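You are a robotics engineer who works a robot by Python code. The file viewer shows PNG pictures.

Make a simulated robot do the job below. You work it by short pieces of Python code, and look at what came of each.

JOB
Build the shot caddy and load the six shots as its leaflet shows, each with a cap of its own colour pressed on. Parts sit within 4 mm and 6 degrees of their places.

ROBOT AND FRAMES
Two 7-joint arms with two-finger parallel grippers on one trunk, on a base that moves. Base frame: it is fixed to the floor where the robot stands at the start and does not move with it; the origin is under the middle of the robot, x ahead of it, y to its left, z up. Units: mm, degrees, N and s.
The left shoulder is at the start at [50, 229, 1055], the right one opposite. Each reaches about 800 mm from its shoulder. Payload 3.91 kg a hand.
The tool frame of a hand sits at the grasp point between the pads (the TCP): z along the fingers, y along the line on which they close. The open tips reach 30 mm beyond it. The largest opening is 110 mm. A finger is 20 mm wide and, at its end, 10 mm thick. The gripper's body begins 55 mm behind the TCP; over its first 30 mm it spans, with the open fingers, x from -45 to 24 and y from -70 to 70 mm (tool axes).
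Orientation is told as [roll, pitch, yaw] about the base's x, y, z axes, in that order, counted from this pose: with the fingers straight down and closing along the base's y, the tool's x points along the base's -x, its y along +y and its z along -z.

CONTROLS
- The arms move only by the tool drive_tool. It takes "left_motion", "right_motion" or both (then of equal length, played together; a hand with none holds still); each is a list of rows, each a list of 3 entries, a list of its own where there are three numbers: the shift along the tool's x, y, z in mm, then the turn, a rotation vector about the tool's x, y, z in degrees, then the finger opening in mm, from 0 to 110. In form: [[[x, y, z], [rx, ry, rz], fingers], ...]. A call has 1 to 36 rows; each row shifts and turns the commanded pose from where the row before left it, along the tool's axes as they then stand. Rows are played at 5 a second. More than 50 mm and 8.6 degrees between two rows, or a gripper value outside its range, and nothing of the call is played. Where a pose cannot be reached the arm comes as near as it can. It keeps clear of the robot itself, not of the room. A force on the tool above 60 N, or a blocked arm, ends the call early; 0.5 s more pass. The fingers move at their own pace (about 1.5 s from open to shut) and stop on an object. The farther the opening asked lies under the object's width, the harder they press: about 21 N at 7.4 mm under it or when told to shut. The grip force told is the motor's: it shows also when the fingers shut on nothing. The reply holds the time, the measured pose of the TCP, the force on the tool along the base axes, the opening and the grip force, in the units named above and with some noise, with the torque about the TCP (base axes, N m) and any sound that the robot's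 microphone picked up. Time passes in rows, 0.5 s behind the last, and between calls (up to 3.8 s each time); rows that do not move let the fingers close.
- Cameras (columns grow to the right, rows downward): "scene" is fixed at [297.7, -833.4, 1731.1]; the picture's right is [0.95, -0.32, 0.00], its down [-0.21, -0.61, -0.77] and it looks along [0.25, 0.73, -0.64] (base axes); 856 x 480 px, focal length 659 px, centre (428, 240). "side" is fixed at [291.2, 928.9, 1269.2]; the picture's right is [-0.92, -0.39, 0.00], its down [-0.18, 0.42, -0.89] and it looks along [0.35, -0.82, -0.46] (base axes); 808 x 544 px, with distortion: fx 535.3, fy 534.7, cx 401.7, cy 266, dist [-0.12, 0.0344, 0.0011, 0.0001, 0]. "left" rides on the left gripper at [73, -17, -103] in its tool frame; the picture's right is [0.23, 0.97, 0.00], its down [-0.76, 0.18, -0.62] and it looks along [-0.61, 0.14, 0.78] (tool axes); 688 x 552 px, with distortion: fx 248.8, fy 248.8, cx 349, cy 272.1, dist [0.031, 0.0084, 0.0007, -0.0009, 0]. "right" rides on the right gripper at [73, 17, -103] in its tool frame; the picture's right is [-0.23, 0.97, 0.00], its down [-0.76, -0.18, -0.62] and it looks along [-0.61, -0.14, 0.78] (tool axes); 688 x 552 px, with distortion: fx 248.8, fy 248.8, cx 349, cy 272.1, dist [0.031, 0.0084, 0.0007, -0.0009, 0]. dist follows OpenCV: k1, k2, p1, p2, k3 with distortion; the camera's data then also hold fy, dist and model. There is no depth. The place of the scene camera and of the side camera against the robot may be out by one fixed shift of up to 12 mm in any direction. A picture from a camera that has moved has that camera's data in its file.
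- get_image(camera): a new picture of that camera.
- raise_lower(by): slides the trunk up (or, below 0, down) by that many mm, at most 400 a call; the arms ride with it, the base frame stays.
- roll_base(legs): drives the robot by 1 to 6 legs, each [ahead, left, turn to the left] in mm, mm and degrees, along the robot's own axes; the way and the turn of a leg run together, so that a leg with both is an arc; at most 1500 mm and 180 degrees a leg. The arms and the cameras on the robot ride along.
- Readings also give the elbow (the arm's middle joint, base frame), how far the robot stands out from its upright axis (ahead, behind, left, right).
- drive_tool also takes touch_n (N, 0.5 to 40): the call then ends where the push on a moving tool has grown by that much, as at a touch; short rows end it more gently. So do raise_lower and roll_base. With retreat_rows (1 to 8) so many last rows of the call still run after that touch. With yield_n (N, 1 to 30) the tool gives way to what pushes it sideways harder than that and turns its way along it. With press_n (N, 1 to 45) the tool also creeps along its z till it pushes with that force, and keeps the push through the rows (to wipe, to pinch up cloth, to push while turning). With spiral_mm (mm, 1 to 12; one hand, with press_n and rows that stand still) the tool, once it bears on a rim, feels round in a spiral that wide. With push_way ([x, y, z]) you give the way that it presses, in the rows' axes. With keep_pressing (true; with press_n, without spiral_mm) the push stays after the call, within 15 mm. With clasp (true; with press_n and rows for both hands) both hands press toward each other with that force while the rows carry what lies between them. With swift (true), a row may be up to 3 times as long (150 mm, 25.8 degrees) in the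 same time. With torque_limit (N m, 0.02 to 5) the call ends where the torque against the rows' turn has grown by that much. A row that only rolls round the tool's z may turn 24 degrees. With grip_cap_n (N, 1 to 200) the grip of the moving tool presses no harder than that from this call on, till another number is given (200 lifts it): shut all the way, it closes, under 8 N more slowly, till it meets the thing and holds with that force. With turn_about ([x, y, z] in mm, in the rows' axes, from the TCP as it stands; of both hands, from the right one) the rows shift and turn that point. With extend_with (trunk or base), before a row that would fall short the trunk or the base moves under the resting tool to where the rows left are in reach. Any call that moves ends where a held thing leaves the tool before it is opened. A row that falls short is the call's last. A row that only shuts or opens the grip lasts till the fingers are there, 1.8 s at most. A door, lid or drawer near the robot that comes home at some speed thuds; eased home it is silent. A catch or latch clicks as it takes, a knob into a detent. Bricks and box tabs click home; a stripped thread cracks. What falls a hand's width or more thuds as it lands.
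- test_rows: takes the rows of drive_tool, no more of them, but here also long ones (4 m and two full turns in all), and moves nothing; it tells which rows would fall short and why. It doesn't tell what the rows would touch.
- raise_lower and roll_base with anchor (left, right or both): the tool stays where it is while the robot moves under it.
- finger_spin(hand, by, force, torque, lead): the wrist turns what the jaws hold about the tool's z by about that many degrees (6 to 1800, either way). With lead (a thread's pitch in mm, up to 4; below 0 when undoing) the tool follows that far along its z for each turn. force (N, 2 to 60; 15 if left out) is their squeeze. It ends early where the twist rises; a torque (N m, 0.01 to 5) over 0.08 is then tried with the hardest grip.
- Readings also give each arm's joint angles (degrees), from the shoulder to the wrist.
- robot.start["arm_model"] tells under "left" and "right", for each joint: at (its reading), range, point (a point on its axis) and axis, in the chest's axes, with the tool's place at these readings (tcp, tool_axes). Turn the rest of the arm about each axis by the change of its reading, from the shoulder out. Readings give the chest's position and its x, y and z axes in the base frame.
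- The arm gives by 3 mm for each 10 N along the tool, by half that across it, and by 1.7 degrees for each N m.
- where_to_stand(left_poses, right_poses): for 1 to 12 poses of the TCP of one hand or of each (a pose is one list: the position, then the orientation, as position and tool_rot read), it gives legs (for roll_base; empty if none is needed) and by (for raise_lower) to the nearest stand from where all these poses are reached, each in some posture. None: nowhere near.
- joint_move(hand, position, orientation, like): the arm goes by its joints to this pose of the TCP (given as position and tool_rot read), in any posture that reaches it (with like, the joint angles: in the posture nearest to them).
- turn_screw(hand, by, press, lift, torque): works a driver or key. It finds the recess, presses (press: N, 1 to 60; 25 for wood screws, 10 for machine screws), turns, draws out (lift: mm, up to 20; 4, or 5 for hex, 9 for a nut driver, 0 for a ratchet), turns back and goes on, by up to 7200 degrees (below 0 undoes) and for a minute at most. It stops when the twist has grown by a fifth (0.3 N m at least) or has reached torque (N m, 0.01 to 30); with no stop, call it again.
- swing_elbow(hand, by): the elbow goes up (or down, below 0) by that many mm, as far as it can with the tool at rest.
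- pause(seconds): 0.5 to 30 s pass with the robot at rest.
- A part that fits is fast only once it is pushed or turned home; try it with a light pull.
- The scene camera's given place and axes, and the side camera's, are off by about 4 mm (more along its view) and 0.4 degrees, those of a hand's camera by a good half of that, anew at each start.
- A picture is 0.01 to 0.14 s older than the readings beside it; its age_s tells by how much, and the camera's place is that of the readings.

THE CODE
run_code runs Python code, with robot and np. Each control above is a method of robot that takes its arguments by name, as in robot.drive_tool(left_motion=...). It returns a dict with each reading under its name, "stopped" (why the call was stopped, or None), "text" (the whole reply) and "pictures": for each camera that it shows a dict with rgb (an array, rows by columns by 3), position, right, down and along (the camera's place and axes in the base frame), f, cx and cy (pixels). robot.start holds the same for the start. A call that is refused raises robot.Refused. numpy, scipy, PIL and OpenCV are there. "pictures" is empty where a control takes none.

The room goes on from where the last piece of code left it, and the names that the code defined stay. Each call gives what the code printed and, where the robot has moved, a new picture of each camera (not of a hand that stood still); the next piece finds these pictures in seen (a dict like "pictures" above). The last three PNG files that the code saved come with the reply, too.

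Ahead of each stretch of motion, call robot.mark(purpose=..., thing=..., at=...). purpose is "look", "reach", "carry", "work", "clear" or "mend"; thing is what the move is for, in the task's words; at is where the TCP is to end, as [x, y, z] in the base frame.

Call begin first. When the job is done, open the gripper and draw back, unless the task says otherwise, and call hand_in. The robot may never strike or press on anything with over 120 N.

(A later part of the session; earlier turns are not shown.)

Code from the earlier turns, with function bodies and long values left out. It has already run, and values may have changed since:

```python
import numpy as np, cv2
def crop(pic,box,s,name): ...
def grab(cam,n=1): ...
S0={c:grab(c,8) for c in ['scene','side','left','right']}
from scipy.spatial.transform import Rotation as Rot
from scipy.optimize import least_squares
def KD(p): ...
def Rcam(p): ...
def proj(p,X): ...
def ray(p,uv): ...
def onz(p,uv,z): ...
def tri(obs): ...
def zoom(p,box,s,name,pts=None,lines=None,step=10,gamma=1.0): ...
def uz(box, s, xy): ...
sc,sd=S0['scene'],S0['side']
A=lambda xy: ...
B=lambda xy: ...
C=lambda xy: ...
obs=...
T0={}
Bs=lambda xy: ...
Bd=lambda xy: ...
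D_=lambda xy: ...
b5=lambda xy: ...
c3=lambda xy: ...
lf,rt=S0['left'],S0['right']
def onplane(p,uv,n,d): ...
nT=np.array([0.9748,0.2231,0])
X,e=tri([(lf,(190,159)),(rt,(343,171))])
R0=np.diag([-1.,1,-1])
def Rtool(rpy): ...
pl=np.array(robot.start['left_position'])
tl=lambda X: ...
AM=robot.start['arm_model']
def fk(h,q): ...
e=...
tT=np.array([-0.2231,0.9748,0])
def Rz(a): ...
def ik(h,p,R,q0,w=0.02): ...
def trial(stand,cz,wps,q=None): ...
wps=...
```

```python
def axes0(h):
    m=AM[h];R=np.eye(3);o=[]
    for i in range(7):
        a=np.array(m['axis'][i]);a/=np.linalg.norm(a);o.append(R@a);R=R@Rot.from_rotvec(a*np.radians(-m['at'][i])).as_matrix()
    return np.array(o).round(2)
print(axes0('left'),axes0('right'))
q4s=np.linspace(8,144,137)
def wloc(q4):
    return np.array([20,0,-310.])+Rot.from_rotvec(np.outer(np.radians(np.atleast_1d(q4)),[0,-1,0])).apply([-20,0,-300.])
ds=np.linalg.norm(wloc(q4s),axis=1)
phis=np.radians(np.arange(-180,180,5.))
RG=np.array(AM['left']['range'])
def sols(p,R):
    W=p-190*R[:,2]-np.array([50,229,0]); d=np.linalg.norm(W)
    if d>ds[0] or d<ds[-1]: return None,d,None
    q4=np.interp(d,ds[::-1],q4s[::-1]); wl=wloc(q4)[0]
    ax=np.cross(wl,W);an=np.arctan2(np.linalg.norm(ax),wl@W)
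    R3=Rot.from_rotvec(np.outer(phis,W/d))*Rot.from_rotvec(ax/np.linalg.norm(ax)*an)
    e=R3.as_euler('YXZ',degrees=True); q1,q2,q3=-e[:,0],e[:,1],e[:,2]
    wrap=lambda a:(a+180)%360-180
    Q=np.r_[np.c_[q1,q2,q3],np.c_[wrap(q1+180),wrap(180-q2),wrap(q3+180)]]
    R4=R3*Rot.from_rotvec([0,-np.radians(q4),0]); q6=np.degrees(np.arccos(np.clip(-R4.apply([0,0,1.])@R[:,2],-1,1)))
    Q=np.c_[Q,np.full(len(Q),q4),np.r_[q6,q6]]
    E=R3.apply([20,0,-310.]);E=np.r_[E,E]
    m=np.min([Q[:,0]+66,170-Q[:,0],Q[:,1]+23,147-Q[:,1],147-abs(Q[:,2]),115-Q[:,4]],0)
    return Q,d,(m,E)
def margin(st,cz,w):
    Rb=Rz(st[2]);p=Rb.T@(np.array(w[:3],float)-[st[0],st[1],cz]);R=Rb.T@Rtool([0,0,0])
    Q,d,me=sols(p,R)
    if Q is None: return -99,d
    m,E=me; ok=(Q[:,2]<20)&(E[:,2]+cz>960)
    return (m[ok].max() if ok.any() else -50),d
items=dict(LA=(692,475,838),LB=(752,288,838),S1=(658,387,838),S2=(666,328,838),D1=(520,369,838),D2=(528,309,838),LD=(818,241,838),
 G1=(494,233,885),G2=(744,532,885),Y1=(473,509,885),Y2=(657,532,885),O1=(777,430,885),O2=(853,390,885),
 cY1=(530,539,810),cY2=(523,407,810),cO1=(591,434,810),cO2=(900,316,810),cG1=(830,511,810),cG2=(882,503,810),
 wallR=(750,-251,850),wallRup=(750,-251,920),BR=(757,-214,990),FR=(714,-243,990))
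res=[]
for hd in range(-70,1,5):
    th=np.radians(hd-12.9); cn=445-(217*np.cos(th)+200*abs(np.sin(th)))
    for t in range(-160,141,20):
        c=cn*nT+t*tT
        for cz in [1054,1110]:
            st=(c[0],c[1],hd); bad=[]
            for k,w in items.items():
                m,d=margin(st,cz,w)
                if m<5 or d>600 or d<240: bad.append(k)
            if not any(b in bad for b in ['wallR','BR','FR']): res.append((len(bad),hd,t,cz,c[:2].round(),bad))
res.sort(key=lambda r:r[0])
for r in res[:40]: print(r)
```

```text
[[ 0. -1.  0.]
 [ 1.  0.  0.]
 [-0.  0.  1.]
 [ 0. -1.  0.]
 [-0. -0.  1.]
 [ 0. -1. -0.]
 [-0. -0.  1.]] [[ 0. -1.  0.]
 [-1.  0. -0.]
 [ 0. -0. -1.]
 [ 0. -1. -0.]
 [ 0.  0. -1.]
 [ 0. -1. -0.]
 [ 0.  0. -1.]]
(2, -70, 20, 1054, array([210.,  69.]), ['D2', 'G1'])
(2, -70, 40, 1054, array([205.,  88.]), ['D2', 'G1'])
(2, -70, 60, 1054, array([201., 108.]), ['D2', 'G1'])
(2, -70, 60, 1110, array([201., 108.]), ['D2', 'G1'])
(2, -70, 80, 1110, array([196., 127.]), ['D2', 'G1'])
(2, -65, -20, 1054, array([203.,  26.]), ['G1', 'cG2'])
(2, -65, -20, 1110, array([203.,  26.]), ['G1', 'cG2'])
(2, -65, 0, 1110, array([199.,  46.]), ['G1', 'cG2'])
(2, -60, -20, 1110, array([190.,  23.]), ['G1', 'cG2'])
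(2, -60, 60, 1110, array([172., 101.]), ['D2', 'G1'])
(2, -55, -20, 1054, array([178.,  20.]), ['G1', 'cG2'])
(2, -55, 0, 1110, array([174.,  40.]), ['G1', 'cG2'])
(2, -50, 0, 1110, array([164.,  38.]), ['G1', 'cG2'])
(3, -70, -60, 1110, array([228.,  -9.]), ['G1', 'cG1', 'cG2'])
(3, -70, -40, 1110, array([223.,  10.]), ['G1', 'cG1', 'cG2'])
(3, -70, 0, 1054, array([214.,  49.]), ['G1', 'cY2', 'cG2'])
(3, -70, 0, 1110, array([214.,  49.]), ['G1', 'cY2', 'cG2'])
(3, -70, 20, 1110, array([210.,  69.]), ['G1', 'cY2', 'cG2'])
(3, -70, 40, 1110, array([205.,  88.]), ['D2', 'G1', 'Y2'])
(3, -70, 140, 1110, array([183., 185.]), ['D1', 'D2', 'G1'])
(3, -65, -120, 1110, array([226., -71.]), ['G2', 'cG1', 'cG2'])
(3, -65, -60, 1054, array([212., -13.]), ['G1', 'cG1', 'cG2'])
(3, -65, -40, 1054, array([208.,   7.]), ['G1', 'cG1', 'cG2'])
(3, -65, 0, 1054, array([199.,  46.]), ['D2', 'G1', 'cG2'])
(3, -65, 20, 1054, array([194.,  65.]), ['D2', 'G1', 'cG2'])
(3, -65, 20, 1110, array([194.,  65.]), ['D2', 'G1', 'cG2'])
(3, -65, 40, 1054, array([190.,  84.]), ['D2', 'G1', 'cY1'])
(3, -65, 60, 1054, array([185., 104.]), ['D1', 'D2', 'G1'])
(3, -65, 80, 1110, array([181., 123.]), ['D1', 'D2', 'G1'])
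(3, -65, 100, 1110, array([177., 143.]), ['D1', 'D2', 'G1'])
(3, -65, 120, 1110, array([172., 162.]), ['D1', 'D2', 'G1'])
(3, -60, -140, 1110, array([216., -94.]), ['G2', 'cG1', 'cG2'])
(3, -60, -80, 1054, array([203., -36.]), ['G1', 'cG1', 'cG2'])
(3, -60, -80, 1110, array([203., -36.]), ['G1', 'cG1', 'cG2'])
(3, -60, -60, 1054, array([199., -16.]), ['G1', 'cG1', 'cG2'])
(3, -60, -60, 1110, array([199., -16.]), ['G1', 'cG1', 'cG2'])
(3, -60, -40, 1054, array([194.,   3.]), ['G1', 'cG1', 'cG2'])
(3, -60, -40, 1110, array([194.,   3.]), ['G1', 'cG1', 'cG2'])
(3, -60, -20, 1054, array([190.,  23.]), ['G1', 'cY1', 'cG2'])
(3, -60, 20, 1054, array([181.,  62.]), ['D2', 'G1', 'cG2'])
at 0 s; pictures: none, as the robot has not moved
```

```python
def margin(st,cz,w):
    Rb=Rz(st[2]);p=Rb.T@(np.array(w[:3],float)-[st[0],st[1],cz]);R=Rb.T@Rtool([0,0,0])
    Q,d,me=sols(p,R)
    if Q is None: return -99,d
    m,E=me; ok=(Q[:,2]<0)&(E[:,2]+cz>980)&(Q[:,0]>15)
    return (m[ok].max() if ok.any() else -50),d
for hd in range(-65,-9,5):
  res=[]
  th=np.radians(hd-12.9); cn=440-(217*np.cos(th)+200*abs(np.sin(th)))
  for back in [0,30]:
    for t in range(-160,141,20):
        c=(cn-back)*nT+t*tT
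        for cz in [1054,1110,1160]:
            st=(c[0],c[1],hd); bad=[]
            for k,w in items.items():
                m,d=margin(st,cz,w)
                if m<5 or d>598 or d<245: bad.append(k)
            if not any(b in bad for b in ['wallR','BR','FR']): res.append((len(bad),hd,back,t,cz,c[:2].round(),bad))
  res.sort(key=lambda r:r[0])
  for r in res[:6]: print(r)
```

```text
(4, -65, 0, 60, 1110, array([181., 103.]), ['D2', 'G1', 'Y1', 'cY1'])
(4, -65, 0, 100, 1160, array([172., 142.]), ['D2', 'G1', 'Y1', 'cY1'])
(4, -65, 30, 40, 1110, array([156.,  77.]), ['G1', 'Y1', 'cY1', 'cG2'])
(4, -65, 30, 80, 1160, array([147., 116.]), ['G1', 'Y1', 'cY1', 'cG2'])
(5, -65, 0, 40, 1160, array([185.,  83.]), ['G1', 'Y1', 'cY1', 'cY2', 'cG2'])
(5, -65, 0, 80, 1110, array([176., 122.]), ['D1', 'D2', 'G1', 'Y1', 'cY1'])
(3, -60, 30, 80, 1110, array([133., 113.]), ['D2', 'G1', 'cG2'])
(4, -60, 0, 0, 1110, array([180.,  41.]), ['G1', 'Y1', 'cY1', 'cG2'])
(4, -60, 0, 20, 1160, array([176.,  61.]), ['G1', 'Y1', 'cY1', 'cG2'])
(4, -60, 0, 100, 1110, array([158., 139.]), ['D1', 'D2', 'G1', 'Y1'])
(4, -60, 30, 60, 1110, array([138.,  93.]), ['D2', 'G1', 'Y1', 'cG2'])
(5, -60, 0, 0, 1160, array([180.,  41.]), ['G1', 'Y1', 'cY1', 'cG1', 'cG2'])
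(2, -55, 0, 40, 1160, array([160.,  78.]), ['G1', 'cG2'])
(3, -55, 0, 20, 1110, array([164.,  58.]), ['D2', 'G1', 'cG2'])
(3, -55, 0, 40, 1110, array([160.,  78.]), ['D2', 'G1', 'cG2'])
(3, -55, 0, 60, 1160, array([155.,  97.]), ['D2', 'G1', 'cG2'])
(3, -55, 30, 0, 1110, array([139.,  32.]), ['G1', 'cG1', 'cG2'])
(3, -55, 30, 20, 1110, array([135.,  51.]), ['G1', 'cG1', 'cG2'])
(3, -50, 0, -60, 1110, array([172., -22.]), ['G1', 'cG1', 'cG2'])
(3, -50, 0, -40, 1110, array([168.,  -3.]), ['G1', 'cG1', 'cG2'])
(3, -50, 0, -40, 1160, array([168.,  -3.]), ['G1', 'cG1', 'cG2'])
(3, -50, 0, -20, 1110, array([163.,  17.]), ['G1', 'cG1', 'cG2'])
(3, -50, 0, -20, 1160, array([163.,  17.]), ['G1', 'cG1', 'cG2'])
(3, -50, 0, 0, 1160, array([159.,  36.]), ['G1', 'cG1', 'cG2'])
(3, -45, 0, -80, 1110, array([169., -43.]), ['G1', 'cG1', 'cG2'])
(3, -45, 0, -60, 1110, array([165., -24.]), ['G1', 'cG1', 'cG2'])
(3, -45, 0, -40, 1110, array([160.,  -4.]), ['G1', 'cG1', 'cG2'])
(3, -45, 0, -40, 1160, array([160.,  -4.]), ['G1', 'cG1', 'cG2'])
(3, -45, 0, -20, 1110, array([156.,  15.]), ['G1', 'cG1', 'cG2'])
(3, -45, 0, -20, 1160, array([156.,  15.]), ['G1', 'cG1', 'cG2'])
(3, -40, 0, -20, 1110, array([150.,  14.]), ['G1', 'cG1', 'cG2'])
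(4, -40, 0, -80, 1110, array([164., -45.]), ['G1', 'cO2', 'cG1', 'cG2'])
(4, -40, 0, -80, 1160, array([164., -45.]), ['G1', 'cO2', 'cG1', 'cG2'])
(4, -40, 0, -60, 1110, array([159., -25.]), ['G1', 'cO2', 'cG1', 'cG2'])
(4, -40, 0, -60, 1160, array([159., -25.]), ['G1', 'cO2', 'cG1', 'cG2'])
(4, -40, 0, -40, 1110, array([155.,  -6.]), ['LD', 'G1', 'cG1', 'cG2'])
(4, -35, 0, -80, 1110, array([160., -45.]), ['G1', 'cO2', 'cG1', 'cG2'])
(4, -35, 0, -80, 1160, array([160., -45.]), ['G1', 'cO2', 'cG1', 'cG2'])
(4, -35, 0, -60, 1110, array([156., -26.]), ['G1', 'cO2', 'cG1', 'cG2'])
(4, -35, 0, -60, 1160, array([156., -26.]), ['G1', 'cO2', 'cG1', 'cG2'])
(4, -35, 0, -40, 1110, array([151.,  -6.]), ['G1', 'cO2', 'cG1', 'cG2'])
(5, -35, 0, -160, 1160, array([ 178., -123.]), ['G2', 'O2', 'cO2', 'cG1', 'cG2'])
(4, -30, 0, -80, 1110, array([159., -46.]), ['G1', 'cO2', 'cG1', 'cG2'])
(4, -30, 0, -60, 1110, array([155., -26.]), ['G1', 'cO2', 'cG1', 'cG2'])
(5, -30, 0, -160, 1160, array([ 177., -124.]), ['G2', 'O2', 'cO2', 'cG1', 'cG2'])
(5, -30, 0, -140, 1160, array([ 172., -104.]), ['G2', 'O2', 'cO2', 'cG1', 'cG2'])
(5, -30, 0, -80, 1054, array([159., -46.]), ['G1', 'Y1', 'cO2', 'cG1', 'cG2'])
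(5, -30, 0, -60, 1054, array([155., -26.]), ['G1', 'Y1', 'cO2', 'cG1', 'cG2'])
(5, -25, 0, -160, 1160, array([ 178., -123.]), ['G2', 'O2', 'cO2', 'cG1', 'cG2'])
(5, -25, 0, -140, 1160, array([ 173., -104.]), ['G2', 'O2', 'cO2', 'cG1', 'cG2'])
(5, -25, 0, -80, 1054, array([160., -45.]), ['G1', 'O2', 'cO2', 'cG1', 'cG2'])
(6, -25, 0, -160, 1054, array([ 178., -123.]), ['G1', 'G2', 'O2', 'cO2', 'cG1', 'cG2'])
(6, -25, 0, -160, 1110, array([ 178., -123.]), ['LB', 'G2', 'O2', 'cO2', 'cG1', 'cG2'])
(6, -25, 0, -140, 1054, array([ 173., -104.]), ['G1', 'G2', 'O2', 'cO2', 'cG1', 'cG2'])
(5, -20, 0, -160, 1054, array([ 181., -123.]), ['G2', 'O2', 'cO2', 'cG1', 'cG2'])
(5, -20, 0, -160, 1110, array([ 181., -123.]), ['G2', 'O2', 'cO2', 'cG1', 'cG2'])
(5, -20, 0, -160, 1160, array([ 181., -123.]), ['G2', 'O2', 'cO2', 'cG1', 'cG2'])
(5, -20, 0, -140, 1160, array([ 177., -103.]), ['G2', 'O2', 'cO2', 'cG1', 'cG2'])
(6, -20, 0, -140, 1054, array([ 177., -103.]), ['G1', 'G2', 'O2', 'cO2', 'cG1', 'cG2'])
(6, -20, 0, -140, 1110, array([ 177., -103.]), ['G1', 'G2', 'O2', 'cO2', 'cG1', 'cG2'])
(5, -15, 0, -160, 1054, array([ 186., -121.]), ['G2', 'O2', 'cO2', 'cG1', 'cG2'])
(5, -15, 0, -160, 1110, array([ 186., -121.]), ['G2', 'O2', 'cO2', 'cG1', 'cG2'])
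(6, -15, 0, -160, 1160, array([ 186., -121.]), ['G2', 'O1', 'O2', 'cO2', 'cG1', 'cG2'])
(6, -15, 0, -140, 1054, array([ 182., -102.]), ['G1', 'G2', 'O2', 'cO2', 'cG1', 'cG2'])
(6, -15, 0, -140, 1160, array([ 182., -102.]), ['S1', 'G2', 'O2', 'cO2', 'cG1', 'cG2'])
(7, -15, 30, -160, 1054, array([ 157., -128.]), ['G2', 'Y2', 'O1', 'O2', 'cO2', 'cG1', 'cG2'])
(5, -10, 0, -160, 1054, array([ 194., -120.]), ['G2', 'O2', 'cO2', 'cG1', 'cG2'])
(5, -10, 0, -160, 1110, array([ 194., -120.]), ['G2', 'O2', 'cO2', 'cG1', 'cG2'])
(6, -10, 0, -160, 1160, array([ 194., -120.]), ['G2', 'O1', 'O2', 'cO2', 'cG1', 'cG2'])
at 0 s; pictures: none, as the robot has not moved
```

```python
for i in range(4):
    r=robot.get_image(camera='left'); p=r['pictures']['left']; print(p['position'],p['along']*100,p['right']*100,p['age_s'])
print(r.keys())
for st,cz in [((145,-110,-40),1054),((145,-110,-40),1100),((150,-100,-45),1100),((150,-120,-35),1100),((155,135,-60),1100),((155,120,-58),1100)]:
    print(st,cz,'knee n',((Rz(st[2])@[217,200,0]+[st[0],st[1],0])@nT).round(),{k:tuple(int(v) for v in margin(st,cz,w)) for k,w in items.items()})
```

```text
[ 213.9  320.1 1119.6] [ 60.65  14.34 -78.2 ] [-22.84  97.35   0.14] 0.029
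[ 213.9  320.1 1119.6] [ 60.65  14.34 -78.2 ] [-22.84  97.35   0.14] 0.029
[ 213.9  320.1 1119.6] [ 60.65  14.34 -78.2 ] [-22.84  97.35   0.14] 0.029
[ 213.9  320.1 1119.6] [ 60.65  14.34 -78.2 ] [-22.84  97.35   0.14] 0.029
dict_keys(['stopped', 'text', 'taken', 'pictures'])
(145, -110, -40) 1054 knee n 407.0 {'LA': (35, 571), 'LB': (36, 493), 'S1': (20, 482), 'S2': (20, 447), 'D1': (5, 386), 'D2': (1, 340), 'LD': (40, 530), 'G1': (-9, 258), 'G2': (-99, 648), 'Y1': (14, 497), 'Y2': (37, 596), 'O1': (33, 597), 'O2': (-99, 633), 'cY1': (21, 546), 'cY2': (13, 423), 'cO1': (20, 480), 'cO2': (-99, 638), 'cG1': (-99, 693), 'cG2': (-99, 726), 'wallR': (34, 506), 'wallRup': (30, 509), 'BR': (24, 508), 'FR': (26, 489)}
(145, -110, -40) 1100 knee n 407.0 {'LA': (40, 575), 'LB': (39, 497), 'S1': (25, 487), 'S2': (24, 452), 'D1': (12, 392), 'D2': (9, 346), 'LD': (45, 534), 'G1': (-4, 259), 'G2': (-99, 648), 'Y1': (18, 497), 'Y2': (36, 596), 'O1': (38, 597), 'O2': (-99, 633), 'cY1': (19, 552), 'cY2': (21, 432), 'cO1': (27, 488), 'cO2': (-99, 643), 'cG1': (-99, 698), 'cG2': (-99, 731), 'wallR': (38, 510), 'wallRup': (33, 506), 'BR': (27, 499), 'FR': (29, 479)}
(150, -100, -45) 1100 knee n 409.0 {'LA': (34, 570), 'LB': (31, 487), 'S1': (23, 481), 'S2': (20, 444), 'D1': (11, 390), 'D2': (8, 342), 'LD': (44, 522), 'G1': (-7, 254), 'G2': (-99, 643), 'Y1': (10, 499), 'Y2': (29, 593), 'O1': (41, 589), 'O2': (-99, 623), 'cY1': (14, 553), 'cY2': (21, 430), 'cO1': (26, 485), 'cO2': (-99, 631), 'cG1': (-99, 691), 'cG2': (-99, 723), 'wallR': (37, 492), 'wallRup': (33, 489), 'BR': (27, 481), 'FR': (27, 462)}
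(150, -120, -35) 1100 knee n 413.0 {'LA': (43, 576), 'LB': (44, 501), 'S1': (29, 488), 'S2': (29, 454), 'D1': (13, 391), 'D2': (11, 347), 'LD': (37, 540), 'G1': (-1, 260), 'G2': (-99, 649), 'Y1': (19, 494), 'Y2': (42, 596), 'O1': (-26, 600), 'O2': (-99, 636), 'cY1': (24, 550), 'cY2': (20, 431), 'cO1': (28, 488), 'cO2': (-99, 648), 'cG1': (-99, 700), 'cG2': (-99, 733), 'wallR': (38, 520), 'wallRup': (33, 516), 'BR': (28, 509), 'FR': (30, 489)}
(155, 135, -60) 1100 knee n 436.0 {'LA': (15, 419), 'LB': (24, 389), 'S1': (9, 340), 'S2': (11, 320), 'D1': (1, 227), 'D2': (-99, 195), 'LD': (38, 446), 'G1': (-99, 121), 'G2': (18, 490), 'Y1': (0, 318), 'Y2': (8, 429), 'O1': (15, 457), 'O2': (29, 509), 'cY1': (8, 379), 'cY2': (11, 266), 'cO1': (11, 327), 'cO2': (47, 542), 'cG1': (38, 554), 'cG2': (42, 593), 'wallR': (35, 592), 'wallRup': (31, 589), 'BR': (26, 571), 'FR': (27, 566)}
(155, 120, -58) 1100 knee n 438.0 {'LA': (16, 425), 'LB': (25, 393), 'S1': (10, 346), 'S2': (12, 325), 'D1': (1, 234), 'D2': (-99, 201), 'LD': (39, 450), 'G1': (-99, 125), 'G2': (19, 497), 'Y1': (0, 325), 'Y2': (10, 436), 'O1': (17, 463), 'O2': (31, 514), 'cY1': (10, 386), 'cY2': (11, 273), 'cO1': (11, 334), 'cO2': (48, 546), 'cG1': (39, 560), 'cG2': (43, 598), 'wallR': (35, 588), 'wallRup': (31, 585), 'BR': (26, 567), 'FR': (27, 562)}
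at 0 s; pictures: none, as the robot has not moved
```

```python
st=(148,-125,-32)
print({k:tuple(int(v) for v in margin(st,1125,w)) for k,w in items.items()})
def arc(cur,goal):
    d=Rz(cur[2]).T@np.array([goal[0]-cur[0],goal[1]-cur[1],0]); th=np.radians(goal[2]-cur[2])
    V=np.array([[np.sin(th)/th,-(1-np.cos(th))/th],[(1-np.cos(th))/th,np.sin(th)/th]]) if abs(th)>1e-6 else np.eye(2)
    v=np.linalg.solve(V,d[:2]); return [float(v[0]),float(v[1]),float(goal[2]-cur[2])]
leg=arc((0,0,0),st); print(leg)
robot.mark(purpose='reach',thing='long wall',at=[569,9,1085])
r=robot.raise_lower(by=70); print(r['text'])
V={}  # stored views
V['L0']=dict(S0['left'],tcp=np.array(robot.start['left_position']),rot=np.array(robot.start['left_tool_rot']))
r=robot.roll_base(legs=[leg]); print(r['text']); last=r
```

```text
{'LA': (49, 583), 'LB': (49, 513), 'S1': (35, 497), 'S2': (36, 465), 'D1': (18, 399), 'D2': (17, 356), 'LD': (41, 552), 'G1': (7, 268), 'G2': (-99, 654), 'Y1': (22, 495), 'Y2': (42, 600), 'O1': (33, 607), 'O2': (-99, 645), 'cY1': (30, 556), 'cY2': (25, 439), 'cO1': (33, 496), 'cO2': (-99, 660), 'cG1': (-99, 709), 'cG2': (-99, 743), 'wallR': (40, 534), 'wallRup': (34, 527), 'BR': (30, 516), 'FR': (31, 496)}
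[179.0393200021482, -80.40433216603577, -32.0]
t: 1.4
left_position: [286.0, 335.6, 1084.1]
left_tool_rot: [-0.1, 0.0, -0.1]
left_contact_force: [0.0, -0.2, -0.2]
left_torque: [-0.04, 0.0, 0.02]
left_gripper_width: 109.9
left_finger_force: 0.2
left_joint angles: [9.1, 108.6, 15.2, 128.9, 119.9, -96.5, 41.7]
left_elbow: [53.0, 522.4, 1231.1]
right_position: [353.5, -1.7, 1120.2]
right_tool_rot: [0.0, 0.0, 0.0]
right_contact_force: [-0.7, -0.4, 0.6]
right_torque: [0.01, 0.0, -0.01]
right_gripper_width: 110.0
right_finger_force: 0.2
right_joint angles: [109.2, 15.0, -76.0, 100.2, -67.7, 104.4, -89.6]
right_elbow: [336.3, -290.2, 1229.3]
trunk travel left (down, up): [-345.0, 158.0]
robot x, y, heading: [-0.7, 0.7, 0.0]
stands out: [408.0, 295.0, 593.0, 347.0]
chest position: [-0.1, -0.8, 1124.4]
chest axes: [[1.0, 0.0, -0.0001], [0.0, 1.0, 0.0], [0.0001, 0.0, 1.0]]
t: 3.7
left_position: [569.7, 6.0, 1083.4]
left_tool_rot: [0.0, 0.0, -32.4]
left_contact_force: [0.2, -0.1, 0.3]
left_torque: [-0.01, 0.0, -0.02]
left_gripper_width: 109.9
left_finger_force: 0.0
left_joint angles: [9.2, 108.6, 15.3, 128.9, 120.0, -96.5, 41.8]
left_elbow: [471.1, 289.8, 1227.9]
right_position: [444.6, -314.2, 1121.9]
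right_tool_rot: [0.1, 0.1, -32.4]
right_contact_force: [-0.4, -0.4, 0.5]
right_torque: [0.03, -0.01, -0.01]
right_gripper_width: 110.0
right_finger_force: 0.0
right_joint angles: [109.2, 15.0, -76.0, 100.2, -67.7, 104.4, -89.6]
right_elbow: [276.4, -549.0, 1229.9]
trunk travel left (down, up): [-345.0, 158.0]
robot x, y, heading: [148.2, -119.7, -32.4]
stands out: [408.0, 295.0, 593.0, 347.0]
chest position: [147.3, -124.8, 1124.9]
chest axes: [[0.8443, -0.5359, -0.0002], [0.5359, 0.8443, 0.0002], [0.0, -0.0002, 1.0]]
at 4 s; pictures: scene, right, left, side
```

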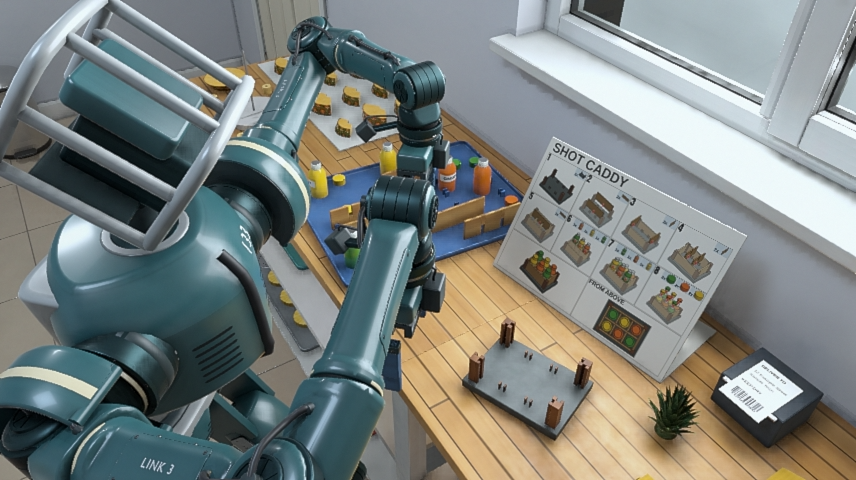

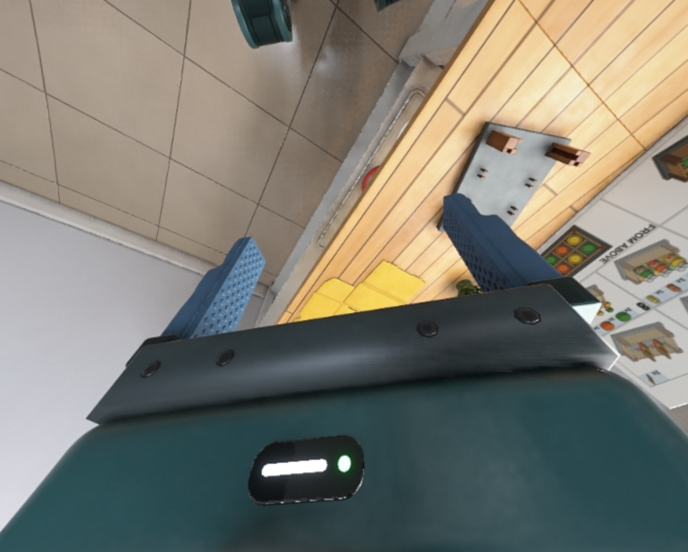

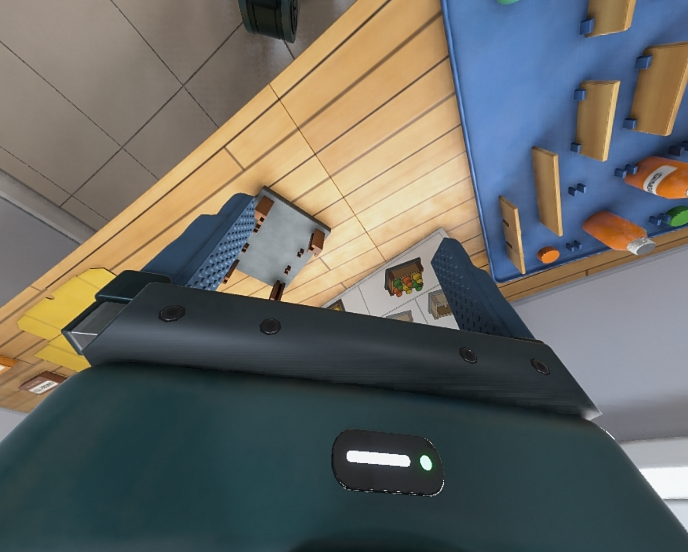

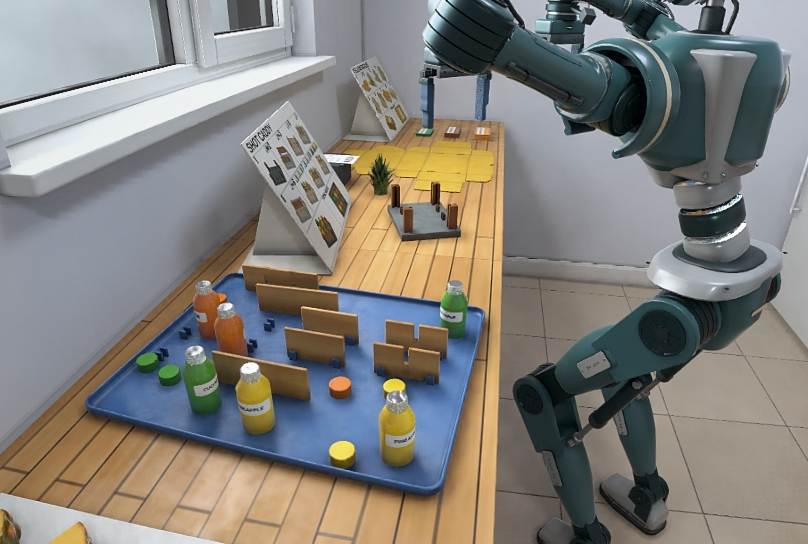

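```python
def keep(name,cam='left',n=4,r=None):
    r=r or last
    p=grab(cam,n); p['tcp']=np.array(r[cam+'_position']); p['rot']=np.array(r[cam+'_tool_rot']); p['q']=np.array(r[cam+'_joint angles'])
    p['chest']=np.array(r['chest position']); p['cax']=np.array(r['chest axes']); p['cam']=cam; V[name]=p; return p
keep('L1'); keep('R1','right')
V['L0']['cam']='left'; V['R0']=dict(S0['right'],cam='right',tcp=np.array(robot.start['right_position']),rot=np.array(robot.start['right_tool_rot']))
for k in ['L0','L1','R0','R1']:
    p=V[k];R=Rtool(p['rot']);print(k,(p['position']-p['tcp'])@R,p['along']@R*100,p['right']@R*100)
zoom(V['L1'],(215,175,345,305),9,'a.png')
zoom(V['L1'],(480,0,688,290),5,'b.png')
zoom(V['R1'],(430,110,600,240),8,'c.png')
```

```text
L0 [  72.4  -16.5 -105. ] [-60.65  14.34  78.2 ] [22.84 97.35 -0.14]
L1 [  73.1   -15.83 -105.5 ] [-60.74  14.23  78.16] [22.83 97.37  0.01]
R0 [  74.8   18.  -102.2] [-60.68 -14.31  78.19] [-22.96  97.33   0.  ]
R1 [  73.69   16.54 -102.64] [-60.72 -14.35  78.15] [-22.99  97.33   0.01]
at 4 s; pictures: a.png, b.png, c.png
```

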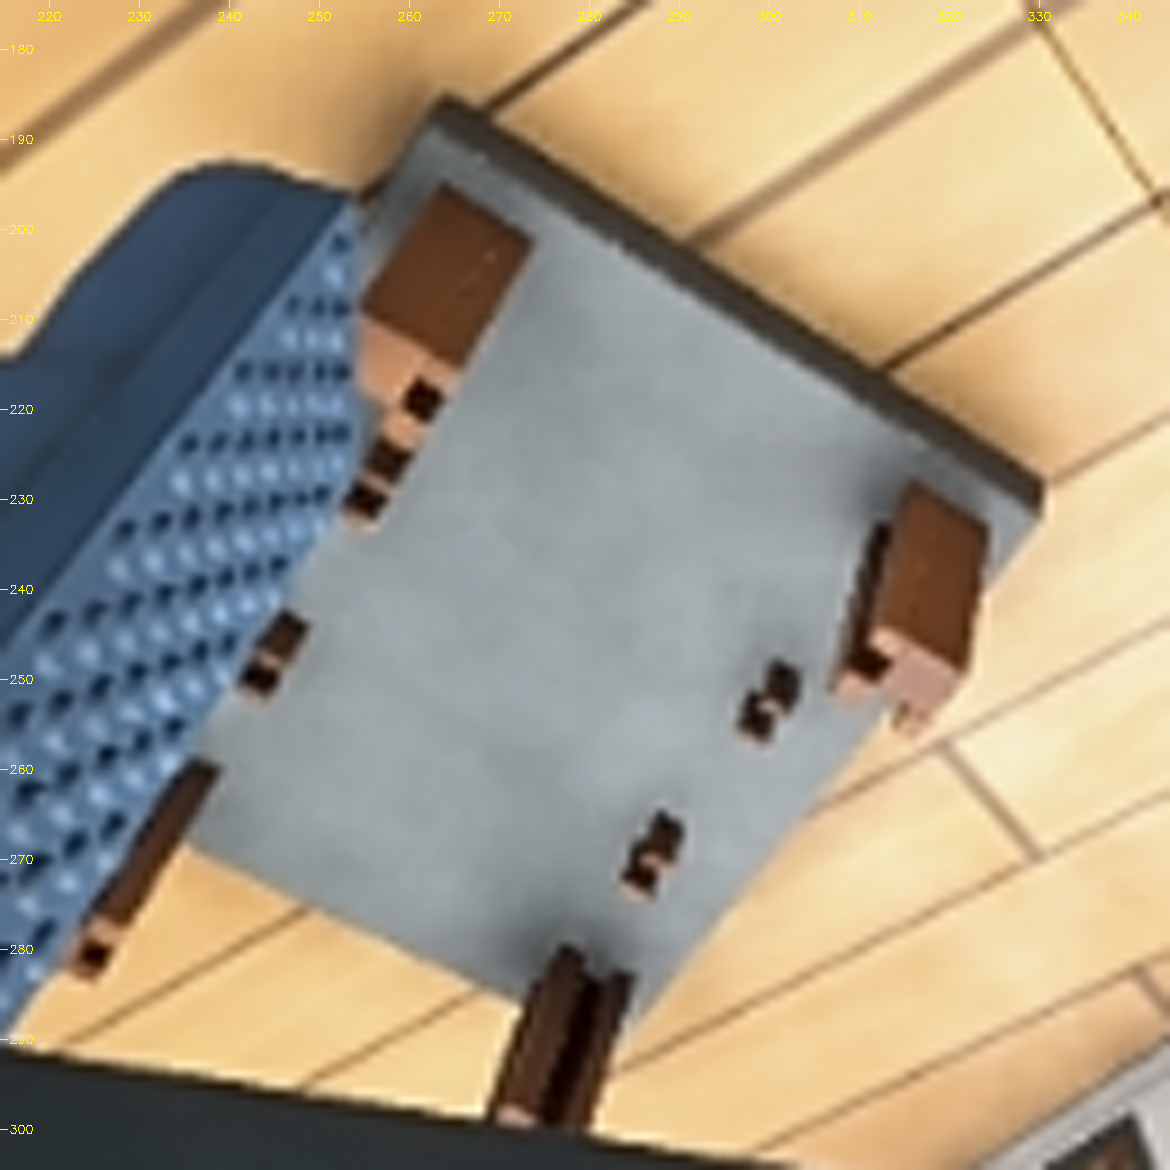

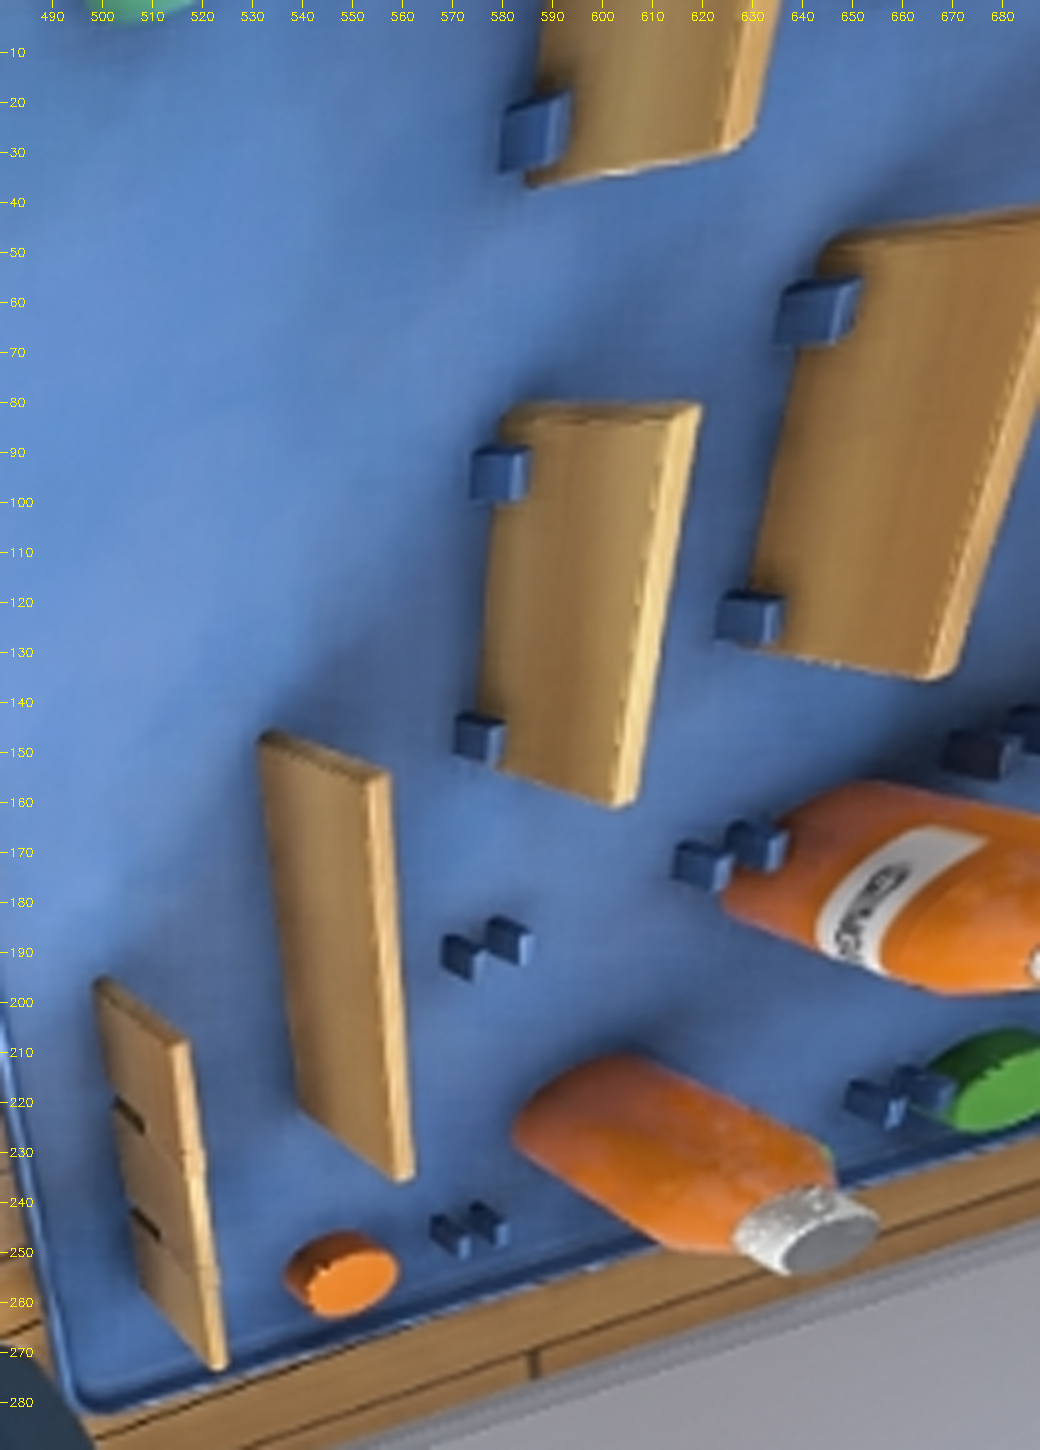

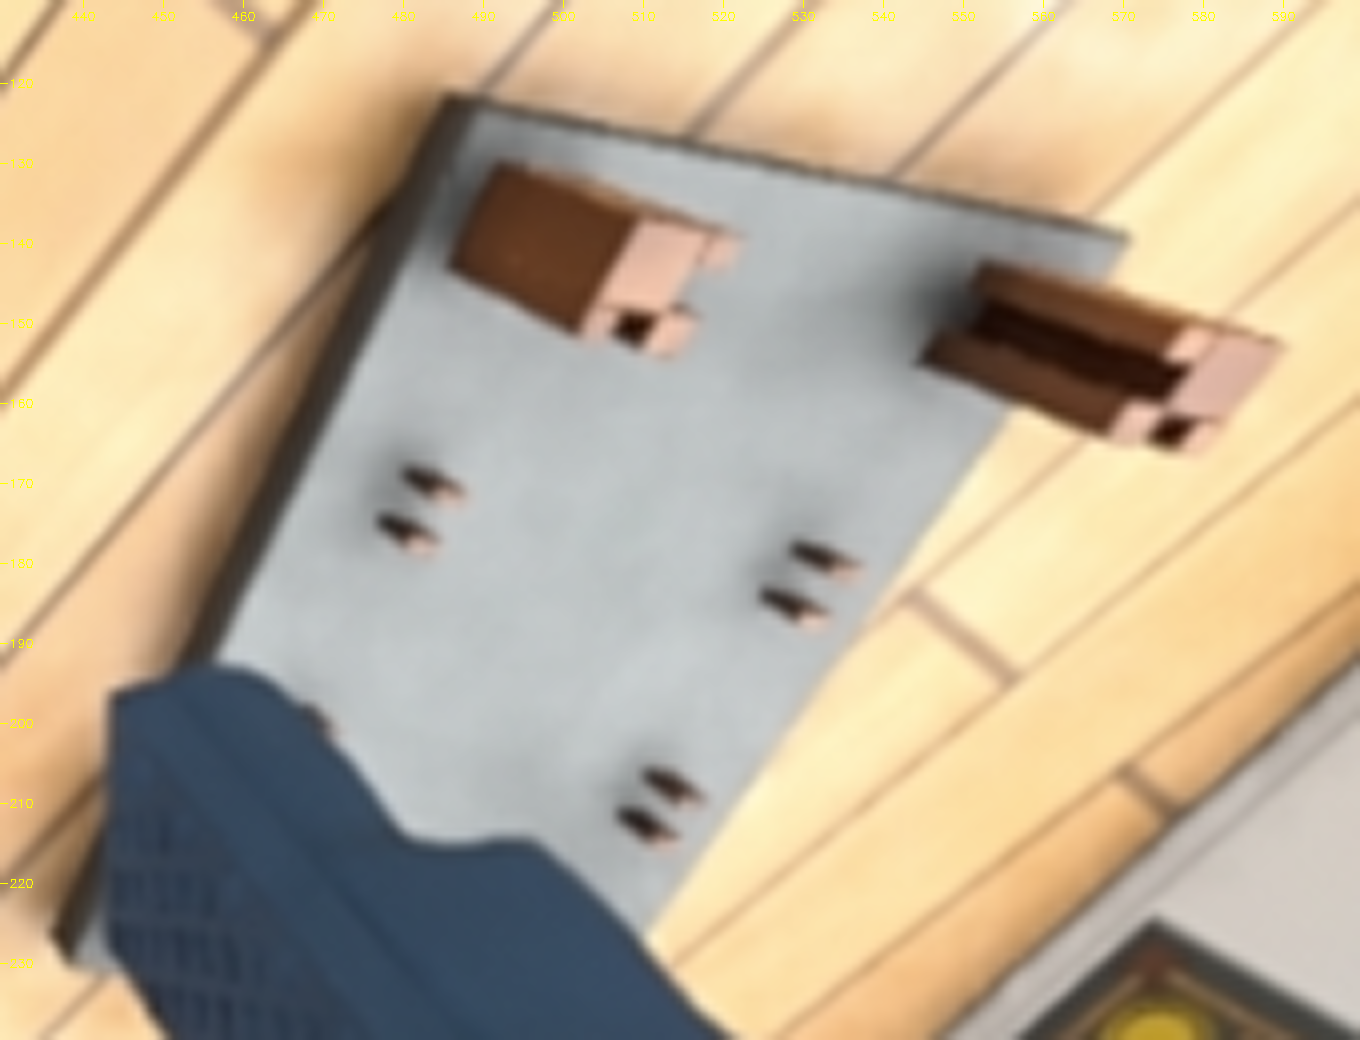

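```python
V['sc']=dict(sc,cam='scene'); V['sd']=dict(sd,cam='side')
OB=[]
def add(view,box,s,d):
    for k,xy in d.items(): OB.append((view,k,uz(box,s,xy)))
for k,(a,b) in obs.items(): OB+= [('sc',k,a),('sd',k,b)]
for k,a,b in [('O2',B((730,196)),D_((502,113))),('G2',b5((631,65)),D_((447,514))),('Y2',b5((463,97)),D_((779,618))),('Y1',b5((103,187)),c3((982,442))),('capY1',b5((219,265)),c3((817,597))),('capG1',B((452,222)),D_((294,640))),('capG2',B((652,205)),D_((163,566))),('capO2',B((1012,592)),D_((597,197)))]: OB+=[('sc',k,a),('sd',k,b)]
add('sd',(200,255),6,dict(capY2=(1165,781)))
add('L0',(215,215),6,dict(capY2=(830,456),Y1=(1252,592),D1_lo=(705,394),D1_lob=(716,277),D2_lo=(476,378),D2_lob=(506,262)))
add('R0',(470,130),6,dict(G1=(402,566),D2_lo=(673,360),D2_hi=(597,705),D2_lob=(523,290),D1_lo=(1030,255),D1_hi=(890,631),D1_lob=(826,191),S1_lo=(838,770),S1_hi=(766,1007),LA_lo=(1233,737),LA_hi=(1042,1098),LA_lob=(1036,638),capO1=(992,588),O1=(920,1238),S2_lo=(570,833)))
add('L1',(480,0),5,dict(S2_lo=(686,405),S2_hi=(621,806),D2_hi=(737,143),S1_hi=(937,678),LB_lo=(380,775),LB_hi=(404,1179),LD_lo=(180,1043),LD_hi=(220,1369),capO2=(350,1282),O2=(833,1241)))
add('L1',(215,175),9,dict(cFL=(428,122),cFLb=(447,95),cBL=(1040,515),cBLb=(1043,483),pFLb=(445,185),pFL=(362,312),pFL_l=(462,372),pBL_l=(876,627),pBL=(968,675)))
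add('R1',(430,110),8,dict(cFL=(476,103),cFLb=(447,94),cBL=(1130,238),cFR=(78,967),cFRb=(52,935),pFLb=(500,163),pFL=(640,217),pFL_f=(582,338),pFL_l=(745,234),pBL=(1285,345),pBL_l=(1187,325)))
add('sc',(450,305),7,dict(cFL=(87,528),cFLb=(87,565),cFR=(742,912),cFRb=(736,950),cBR=(1003,543),pFL=(137,375),pFLb=(130,510),pFL_f=(195,406),pFL_l=(183,326),pBL=(402,90),pBL_l=(358,130)))
add('sd',(375,170),11,dict(cFL=(942,660),cFLb=(942,738),cBL=(298,717),cBLb=(298,783),cBR=(142,385)))
CAL={c:np.zeros(6) for c in ['scene','side','left','right']}; DV={}
def corr(p,cal=None,dv=None):
    c=CAL[p['cam']] if cal is None else cal
    if dv is not None: c=c+dv
    M=Rcam(p); M2=Rot.from_rotvec(np.radians(c[3:])).as_matrix()@M
    return dict(p,position=np.array(p['position'])+c[:3]@M,right=M2[0],down=M2[1],along=M2[2])
def BA(verbose=True):
    names=sorted({k for v,k,u in OB if sum(1 for o in OB if o[1]==k)>1}); ob=[o for o in OB if o[1] in names]
    X0=np.array([tri([(V[v],u) for v,k,u in ob if k==n])[0] for n in names])
    cams=['scene','side','left','right']; views=sorted({v for v,k,u in ob}); hv=[v for v in views if V[v]['cam'] in('left','right')]
    idx={v:[names.index(k) for vv,k,u in ob if vv==v] for v in views}; uv={v:np.array([u for vv,k,u in ob if vv==v]) for v in views}
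    def un(x): return x[:24].reshape(4,6),x[24:24+6*len(hv)].reshape(-1,6),x[24+6*len(hv):].reshape(-1,3)
    def f(x):
        c,d,X=un(x); r=[]
        for v in views:
            r.append(((proj(corr(V[v],c[cams.index(V[v]['cam'])],d[hv.index(v)] if v in hv else None),X[idx[v]])-uv[v])/0.4).ravel())
        r.append((c/np.array([[8,8,9,.4,.4,.4]]*2+[[2,2,2.5,.25,.25,.25]]*2)).ravel()); r.append((d/np.array([.5,.5,.5,.04,.04,.04])).ravel())
        return np.concatenate(r)
    s=least_squares(f,np.r_[np.zeros(24+6*len(hv)),X0.ravel()],loss='soft_l1',f_scale=2)
    c,d,X=un(s.x); cov=np.sqrt(np.diag(np.linalg.inv(s.jac.T@s.jac)))
    for i,k in enumerate(cams): CAL[k]=c[i]; print(k,c[i],'sd',cov[6*i:6*i+6])
    for i,k in enumerate(hv): DV[k]=d[i]
    for v in views:
        e=proj(cv(v),X[idx[v]])-uv[v]; print(v,'rms',np.sqrt((e**2).mean()).round(2),DV.get(v),[(names[i],a) for i,a in zip(idx[v],e) if abs(a).max()>1])
    return dict(zip(names,X))
def cv(v): return corr(V[v],None,DV.get(v))
PT=BA()
for k,x in PT.items(): print(k,x,(x-T0[k]) if k in T0 else '')
for n in ['LA','LB','LD','S1','S2','D1','D2']:
    d=PT[n+'_hi']-PT[n+'_lo']; print(n,np.linalg.norm(d).round(1),np.degrees(np.arctan2(d[1],d[0])).round(1),(PT[n+'_hi']+PT[n+'_lo'])/2)
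```

```text
scene [-0.63  6.02  2.02  0.22 -0.08 -0.05] sd [3.46 3.96 3.81 0.16 0.16 0.13]
side [ 8.2   1.44  8.12  0.12 -0.05 -0.08] sd [3.21 3.14 3.82 0.18 0.16 0.19]
left [-0.61 -0.52  0.09  0.11  0.09 -0.07] sd [1.7  1.64 1.9  0.17 0.17 0.12]
right [ 2.65  1.97  0.32  0.16 -0.04  0.17] sd [1.62 1.65 1.87 0.16 0.17 0.15]
L0 rms 0.17 [ 0.13  0.03 -0.06  0.   -0.01 -0.  ] []
L1 rms 0.15 [-0.17 -0.06  0.06 -0.    0.01 -0.  ] []
R0 rms 0.34 [ 0.08  0.06 -0.02  0.    0.    0.  ] [('O1', array([0.02, 1.13]))]
R1 rms 0.19 [ 0.05  0.05  0.03  0.   -0.    0.  ] []
sc rms 0.22 None []
sd rms 0.19 None []
D1_hi [563.78 364.32 819.1 ] [ -2.89 -10.42  -6.88]
D1_lo [469.17 351.99 819.6 ] [ -3.24 -10.37  -7.23]
D1_lob [469.12 352.69 767.37] [ -3.11 -10.16  -7.13]
D2_hi [571.57 305.02 819.25] [ -3.31 -10.9   -7.12]
D2_lo [476.75 292.3  819.74] [-3.5  -9.92 -7.38]
D2_lob [476.84 292.46 768.64] 
G1 [490.68 222.27 857.73] [ -3.43 -11.18  -7.48]
G2 [742.19 520.63 859.04] [ -2.31 -11.54  -8.32]
LA_hi [761.58 473.6  819.85] [ -1.87 -11.57  -7.96]
LA_lo [617.98 453.6  820.08] [ -3.54 -10.46  -7.48]
LA_lob [618.48 454.91 767.85] [ -2.33 -11.8   -8.79]
LB_hi [820.25 290.78 819.55] [ -3.57 -10.88  -7.42]
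LB_lo [677.58 262.73 820.37] [ -3.15 -11.18  -7.36]
LD_hi [887.99 241.44 819.97] [ -3.44 -11.14  -7.23]
LD_lo [741.84 219.12 820.61] [ -3.31 -10.9   -7.03]
O1 [774.22 418.55 858.58] [ -3.13 -11.44  -8.48]
O2 [850.08 379.06 859.93] [ -3.29 -11.2   -7.64]
S1_hi [701.37 382.34 820.06] [ -2.42 -11.77  -7.98]
S1_lo [608.94 369.2  820.05] [ -3.5  -11.25  -8.09]
S1_lob [609.37 370.11 766.95] [ -3.11 -10.89  -7.84]
S2_hi [709.39 323.15 819.16] [ -2.62 -11.68  -7.71]
S2_lo [616.23 310.11 820.26] [ -3.66 -11.16  -7.61]
S2_lob [616.66 311.52 767.7 ] [ -3.36 -10.75  -7.63]
Y1 [469.94 497.26 858.46] [ -2.67 -11.64  -8.35]
Y2 [654.9  520.1  858.62] [ -2.2  -11.55  -8.24]
cBL [707.08 -79.74 777.13] 
cBLb [707.09 -79.92 762.42] 
cBR [ 811.49 -236.23  777.86] [-4.94 -8.76 -6.54]
cFL [ 593.81 -155.29  776.86] [-4.82 -7.71 -7.37]
cFLb [ 594.18 -155.28  761.33] [-4.36 -8.37 -6.09]
cFR [ 699.6  -310.86  777.36] 
cFRb [ 698.93 -311.79  762.01] 
capG1 [827.71 500.24 782.12] [ -2.31 -11.17  -8.33]
capG2 [880.19 491.65 781.87] [ -2.3  -11.14  -8.2 ]
capO1 [588.04 422.49 781.61] [ -2.82 -11.04  -8.16]
capO2 [896.24 304.86 783.13] [ -3.75 -10.68  -7.53]
capY1 [527.89 527.86 782.18] [ -1.98 -10.93  -8.32]
capY2 [517.54 397.77 782.8 ] 
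pBL [705.81 -90.09 833.78] 
pBL_l [ 688.58 -101.12  835.93] 
pFL [ 604.74 -157.    833.73] 
pFL_f [ 613.37 -173.2   837.98] 
pFL_l [ 619.9  -146.44  834.69] 
pFLb [ 604.59 -157.17  780.39] 
LA 145.0 7.9 [689.78 463.6  819.96]
LB 145.4 11.1 [748.91 276.76 819.96]
LD 147.8 8.7 [814.91 230.28 820.29]
S1 93.4 8.1 [655.15 375.77 820.06]
S2 94.1 8.0 [662.81 316.63 819.71]
D1 95.4 7.4 [516.47 358.16 819.35]
D2 95.7 7.6 [524.16 298.66 819.49]
at 4 s; pictures: none, as the robot has not moved
```

```python
MNT=[]  # samples of camera pose in tool frame
def addmnt(p,tcp,rot):
    R=Rtool(rot); MNT.append(np.r_[(np.array(p['position'])-tcp)@R,(Rcam(p)@R).ravel()])
for k in ['L0','L1']: addmnt(V[k],V[k]['tcp'],V[k]['rot'])
def mount():
    m=np.mean(MNT,0); U,_,Vt=np.linalg.svd(m[3:].reshape(3,3)); return m[:3],U@Vt
def pose_of(p):
    t,M=mount(); R=Rcam(p).T@M; return np.array(p['position'])-R@t,R
def rpy(R): return Rot.from_matrix(R@R0.T).as_euler('xyz',degrees=True)
ST={'open':110.}
def here():
    return pose_of(robot.get_image(camera='left')['pictures']['left'])
def asR(o): return Rtool([0,0,o]) if np.isscalar(o) else (np.array(o) if np.ndim(o)==2 else Rtool(o))
def plan(wps,start=None,v=44.,w=8.,blend=60,ramp=2.0,vend=None):
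    p0,Rs=start if start is not None else here()
    Ps=[np.array(p0,float)];Rr=[Rs]
    for wp in wps: Ps.append(np.array(wp[0],float)); Rr.append(asR(wp[1]) if wp[1] is not None else Rr[-1])
    rv=[np.zeros(3)]
    for a in Rr[1:]: rv.append(np.degrees(Rot.from_matrix(a@Rs.T).as_rotvec()))
    X=np.c_[np.array(Ps),np.array(rv)]
    D=[X[0]]
    for i in range(1,len(X)-1):
        l0=np.linalg.norm(X[i,:3]-X[i-1,:3]);l1=np.linalg.norm(X[i+1,:3]-X[i,:3]); b=wps[i-1][2] if len(wps[i-1])>2 else blend
        f0=min(b/max(l0,1e-6),.5 if i>1 else .95);f1=min(b/max(l1,1e-6),.5 if i<len(X)-2 else .95)
        a=X[i]+(X[i-1]-X[i])*f0;c=X[i]+(X[i+1]-X[i])*f1
        for s in np.linspace(0,1,21): D.append((1-s)**2*a+2*s*(1-s)*X[i]+s*s*c)
    D.append(X[-1]);D=np.array(D);d=np.diff(D,axis=0)
    s=np.r_[0,np.cumsum(np.maximum(np.linalg.norm(d[:,:3],axis=1)/v,np.linalg.norm(d[:,3:],axis=1)/w)+1e-9)]
    n=max(1,int(np.ceil(s[-1]+ramp))) if s[-1]>.25 else 1
    while True:
        k=np.arange(n)+.5; wt=np.minimum(1,np.minimum(k/ramp,(n-k)/ramp)) if ramp>0 else np.ones(n)
        if (wt/wt.sum()*s[-1]).max()<=1.0001: break
        n+=1
    ss=np.cumsum(wt)/wt.sum()*s[-1]
    Y=np.array([np.interp(ss,s,D[:,j]) for j in range(6)]).T
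    return (p0,Rs),[(y[:3],Rot.from_rotvec(np.radians(y[3:])).as_matrix()@Rs) for y in Y]
def torows(start,poses,op):
    p,R=start;rows=[]
    for i,(p1,R1) in enumerate(poses):
        o=op(i,p1) if callable(op) else op
        rows.append([[round(float(a),3) for a in R.T@(p1-p)],[round(float(a),3) for a in np.degrees(Rot.from_matrix(R.T@R1).as_rotvec())],float(o)]);p,R=p1,R1
    return rows
LOG=[]
def drive(rows,**kw):
    global last
    r=robot.drive_tool(left_motion=rows,**kw); last=r; ST['open']=rows[-1][2]; LOG.append(r['text'])
    p=r['pictures'].get('left') or robot.get_image(camera='left')['pictures']['left']
    addmnt(p,np.array(r['left_position']),np.array(r['left_tool_rot'])); P_,R_=pose_of(p)
    std=('t:','left_','right_','trunk','robot x','stands','chest')
    print('t',r['t'],'pos',P_,'rpy',rpy(R_),'F',r['left_contact_force'],'T',r['left_torque'],'w',r['left_gripper_width'],r['left_finger_force'],'q',np.round(r['left_joint angles']),'cz',r['chest position'][2],'STOP' if r['stopped'] else '',r['stopped'] or '',[l for l in r['text'].split('\n') if not l.startswith(std)])
    return r
def go(wps,op=None,test=False,v=44.,w=8.,blend=60,ramp=2.0,start=None,pre=[],post=[],**kw):
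    st,ps=plan(wps,start,v,w,blend,ramp); rows=pre+torows(st,ps,ST['open'] if op is None else op)+post
    t=robot.test_rows(left_motion=rows)
    if test: print(len(rows),t['text']); return t
    if 'short' in t['text'] and 'no row' not in t['text'].lower() and 'none' not in t['text'].lower(): print('NOT MOVED',t['text']); raise RuntimeError('short')
    return drive(rows,**kw)
LB=(PT['LB_lo']+PT['LB_hi'])/2
t=go([((700,215,930),5),((LB[0],LB[1],872),11.1)],op=30,test=True,blend=100); print({k:v for k,v in t.items() if k!='pictures'})
```

```text
11 every row is in reach
{'stopped': None, 'text': 'every row is in reach', 'every row is in reach': ''}
at 4 s; pictures: scene, side
```

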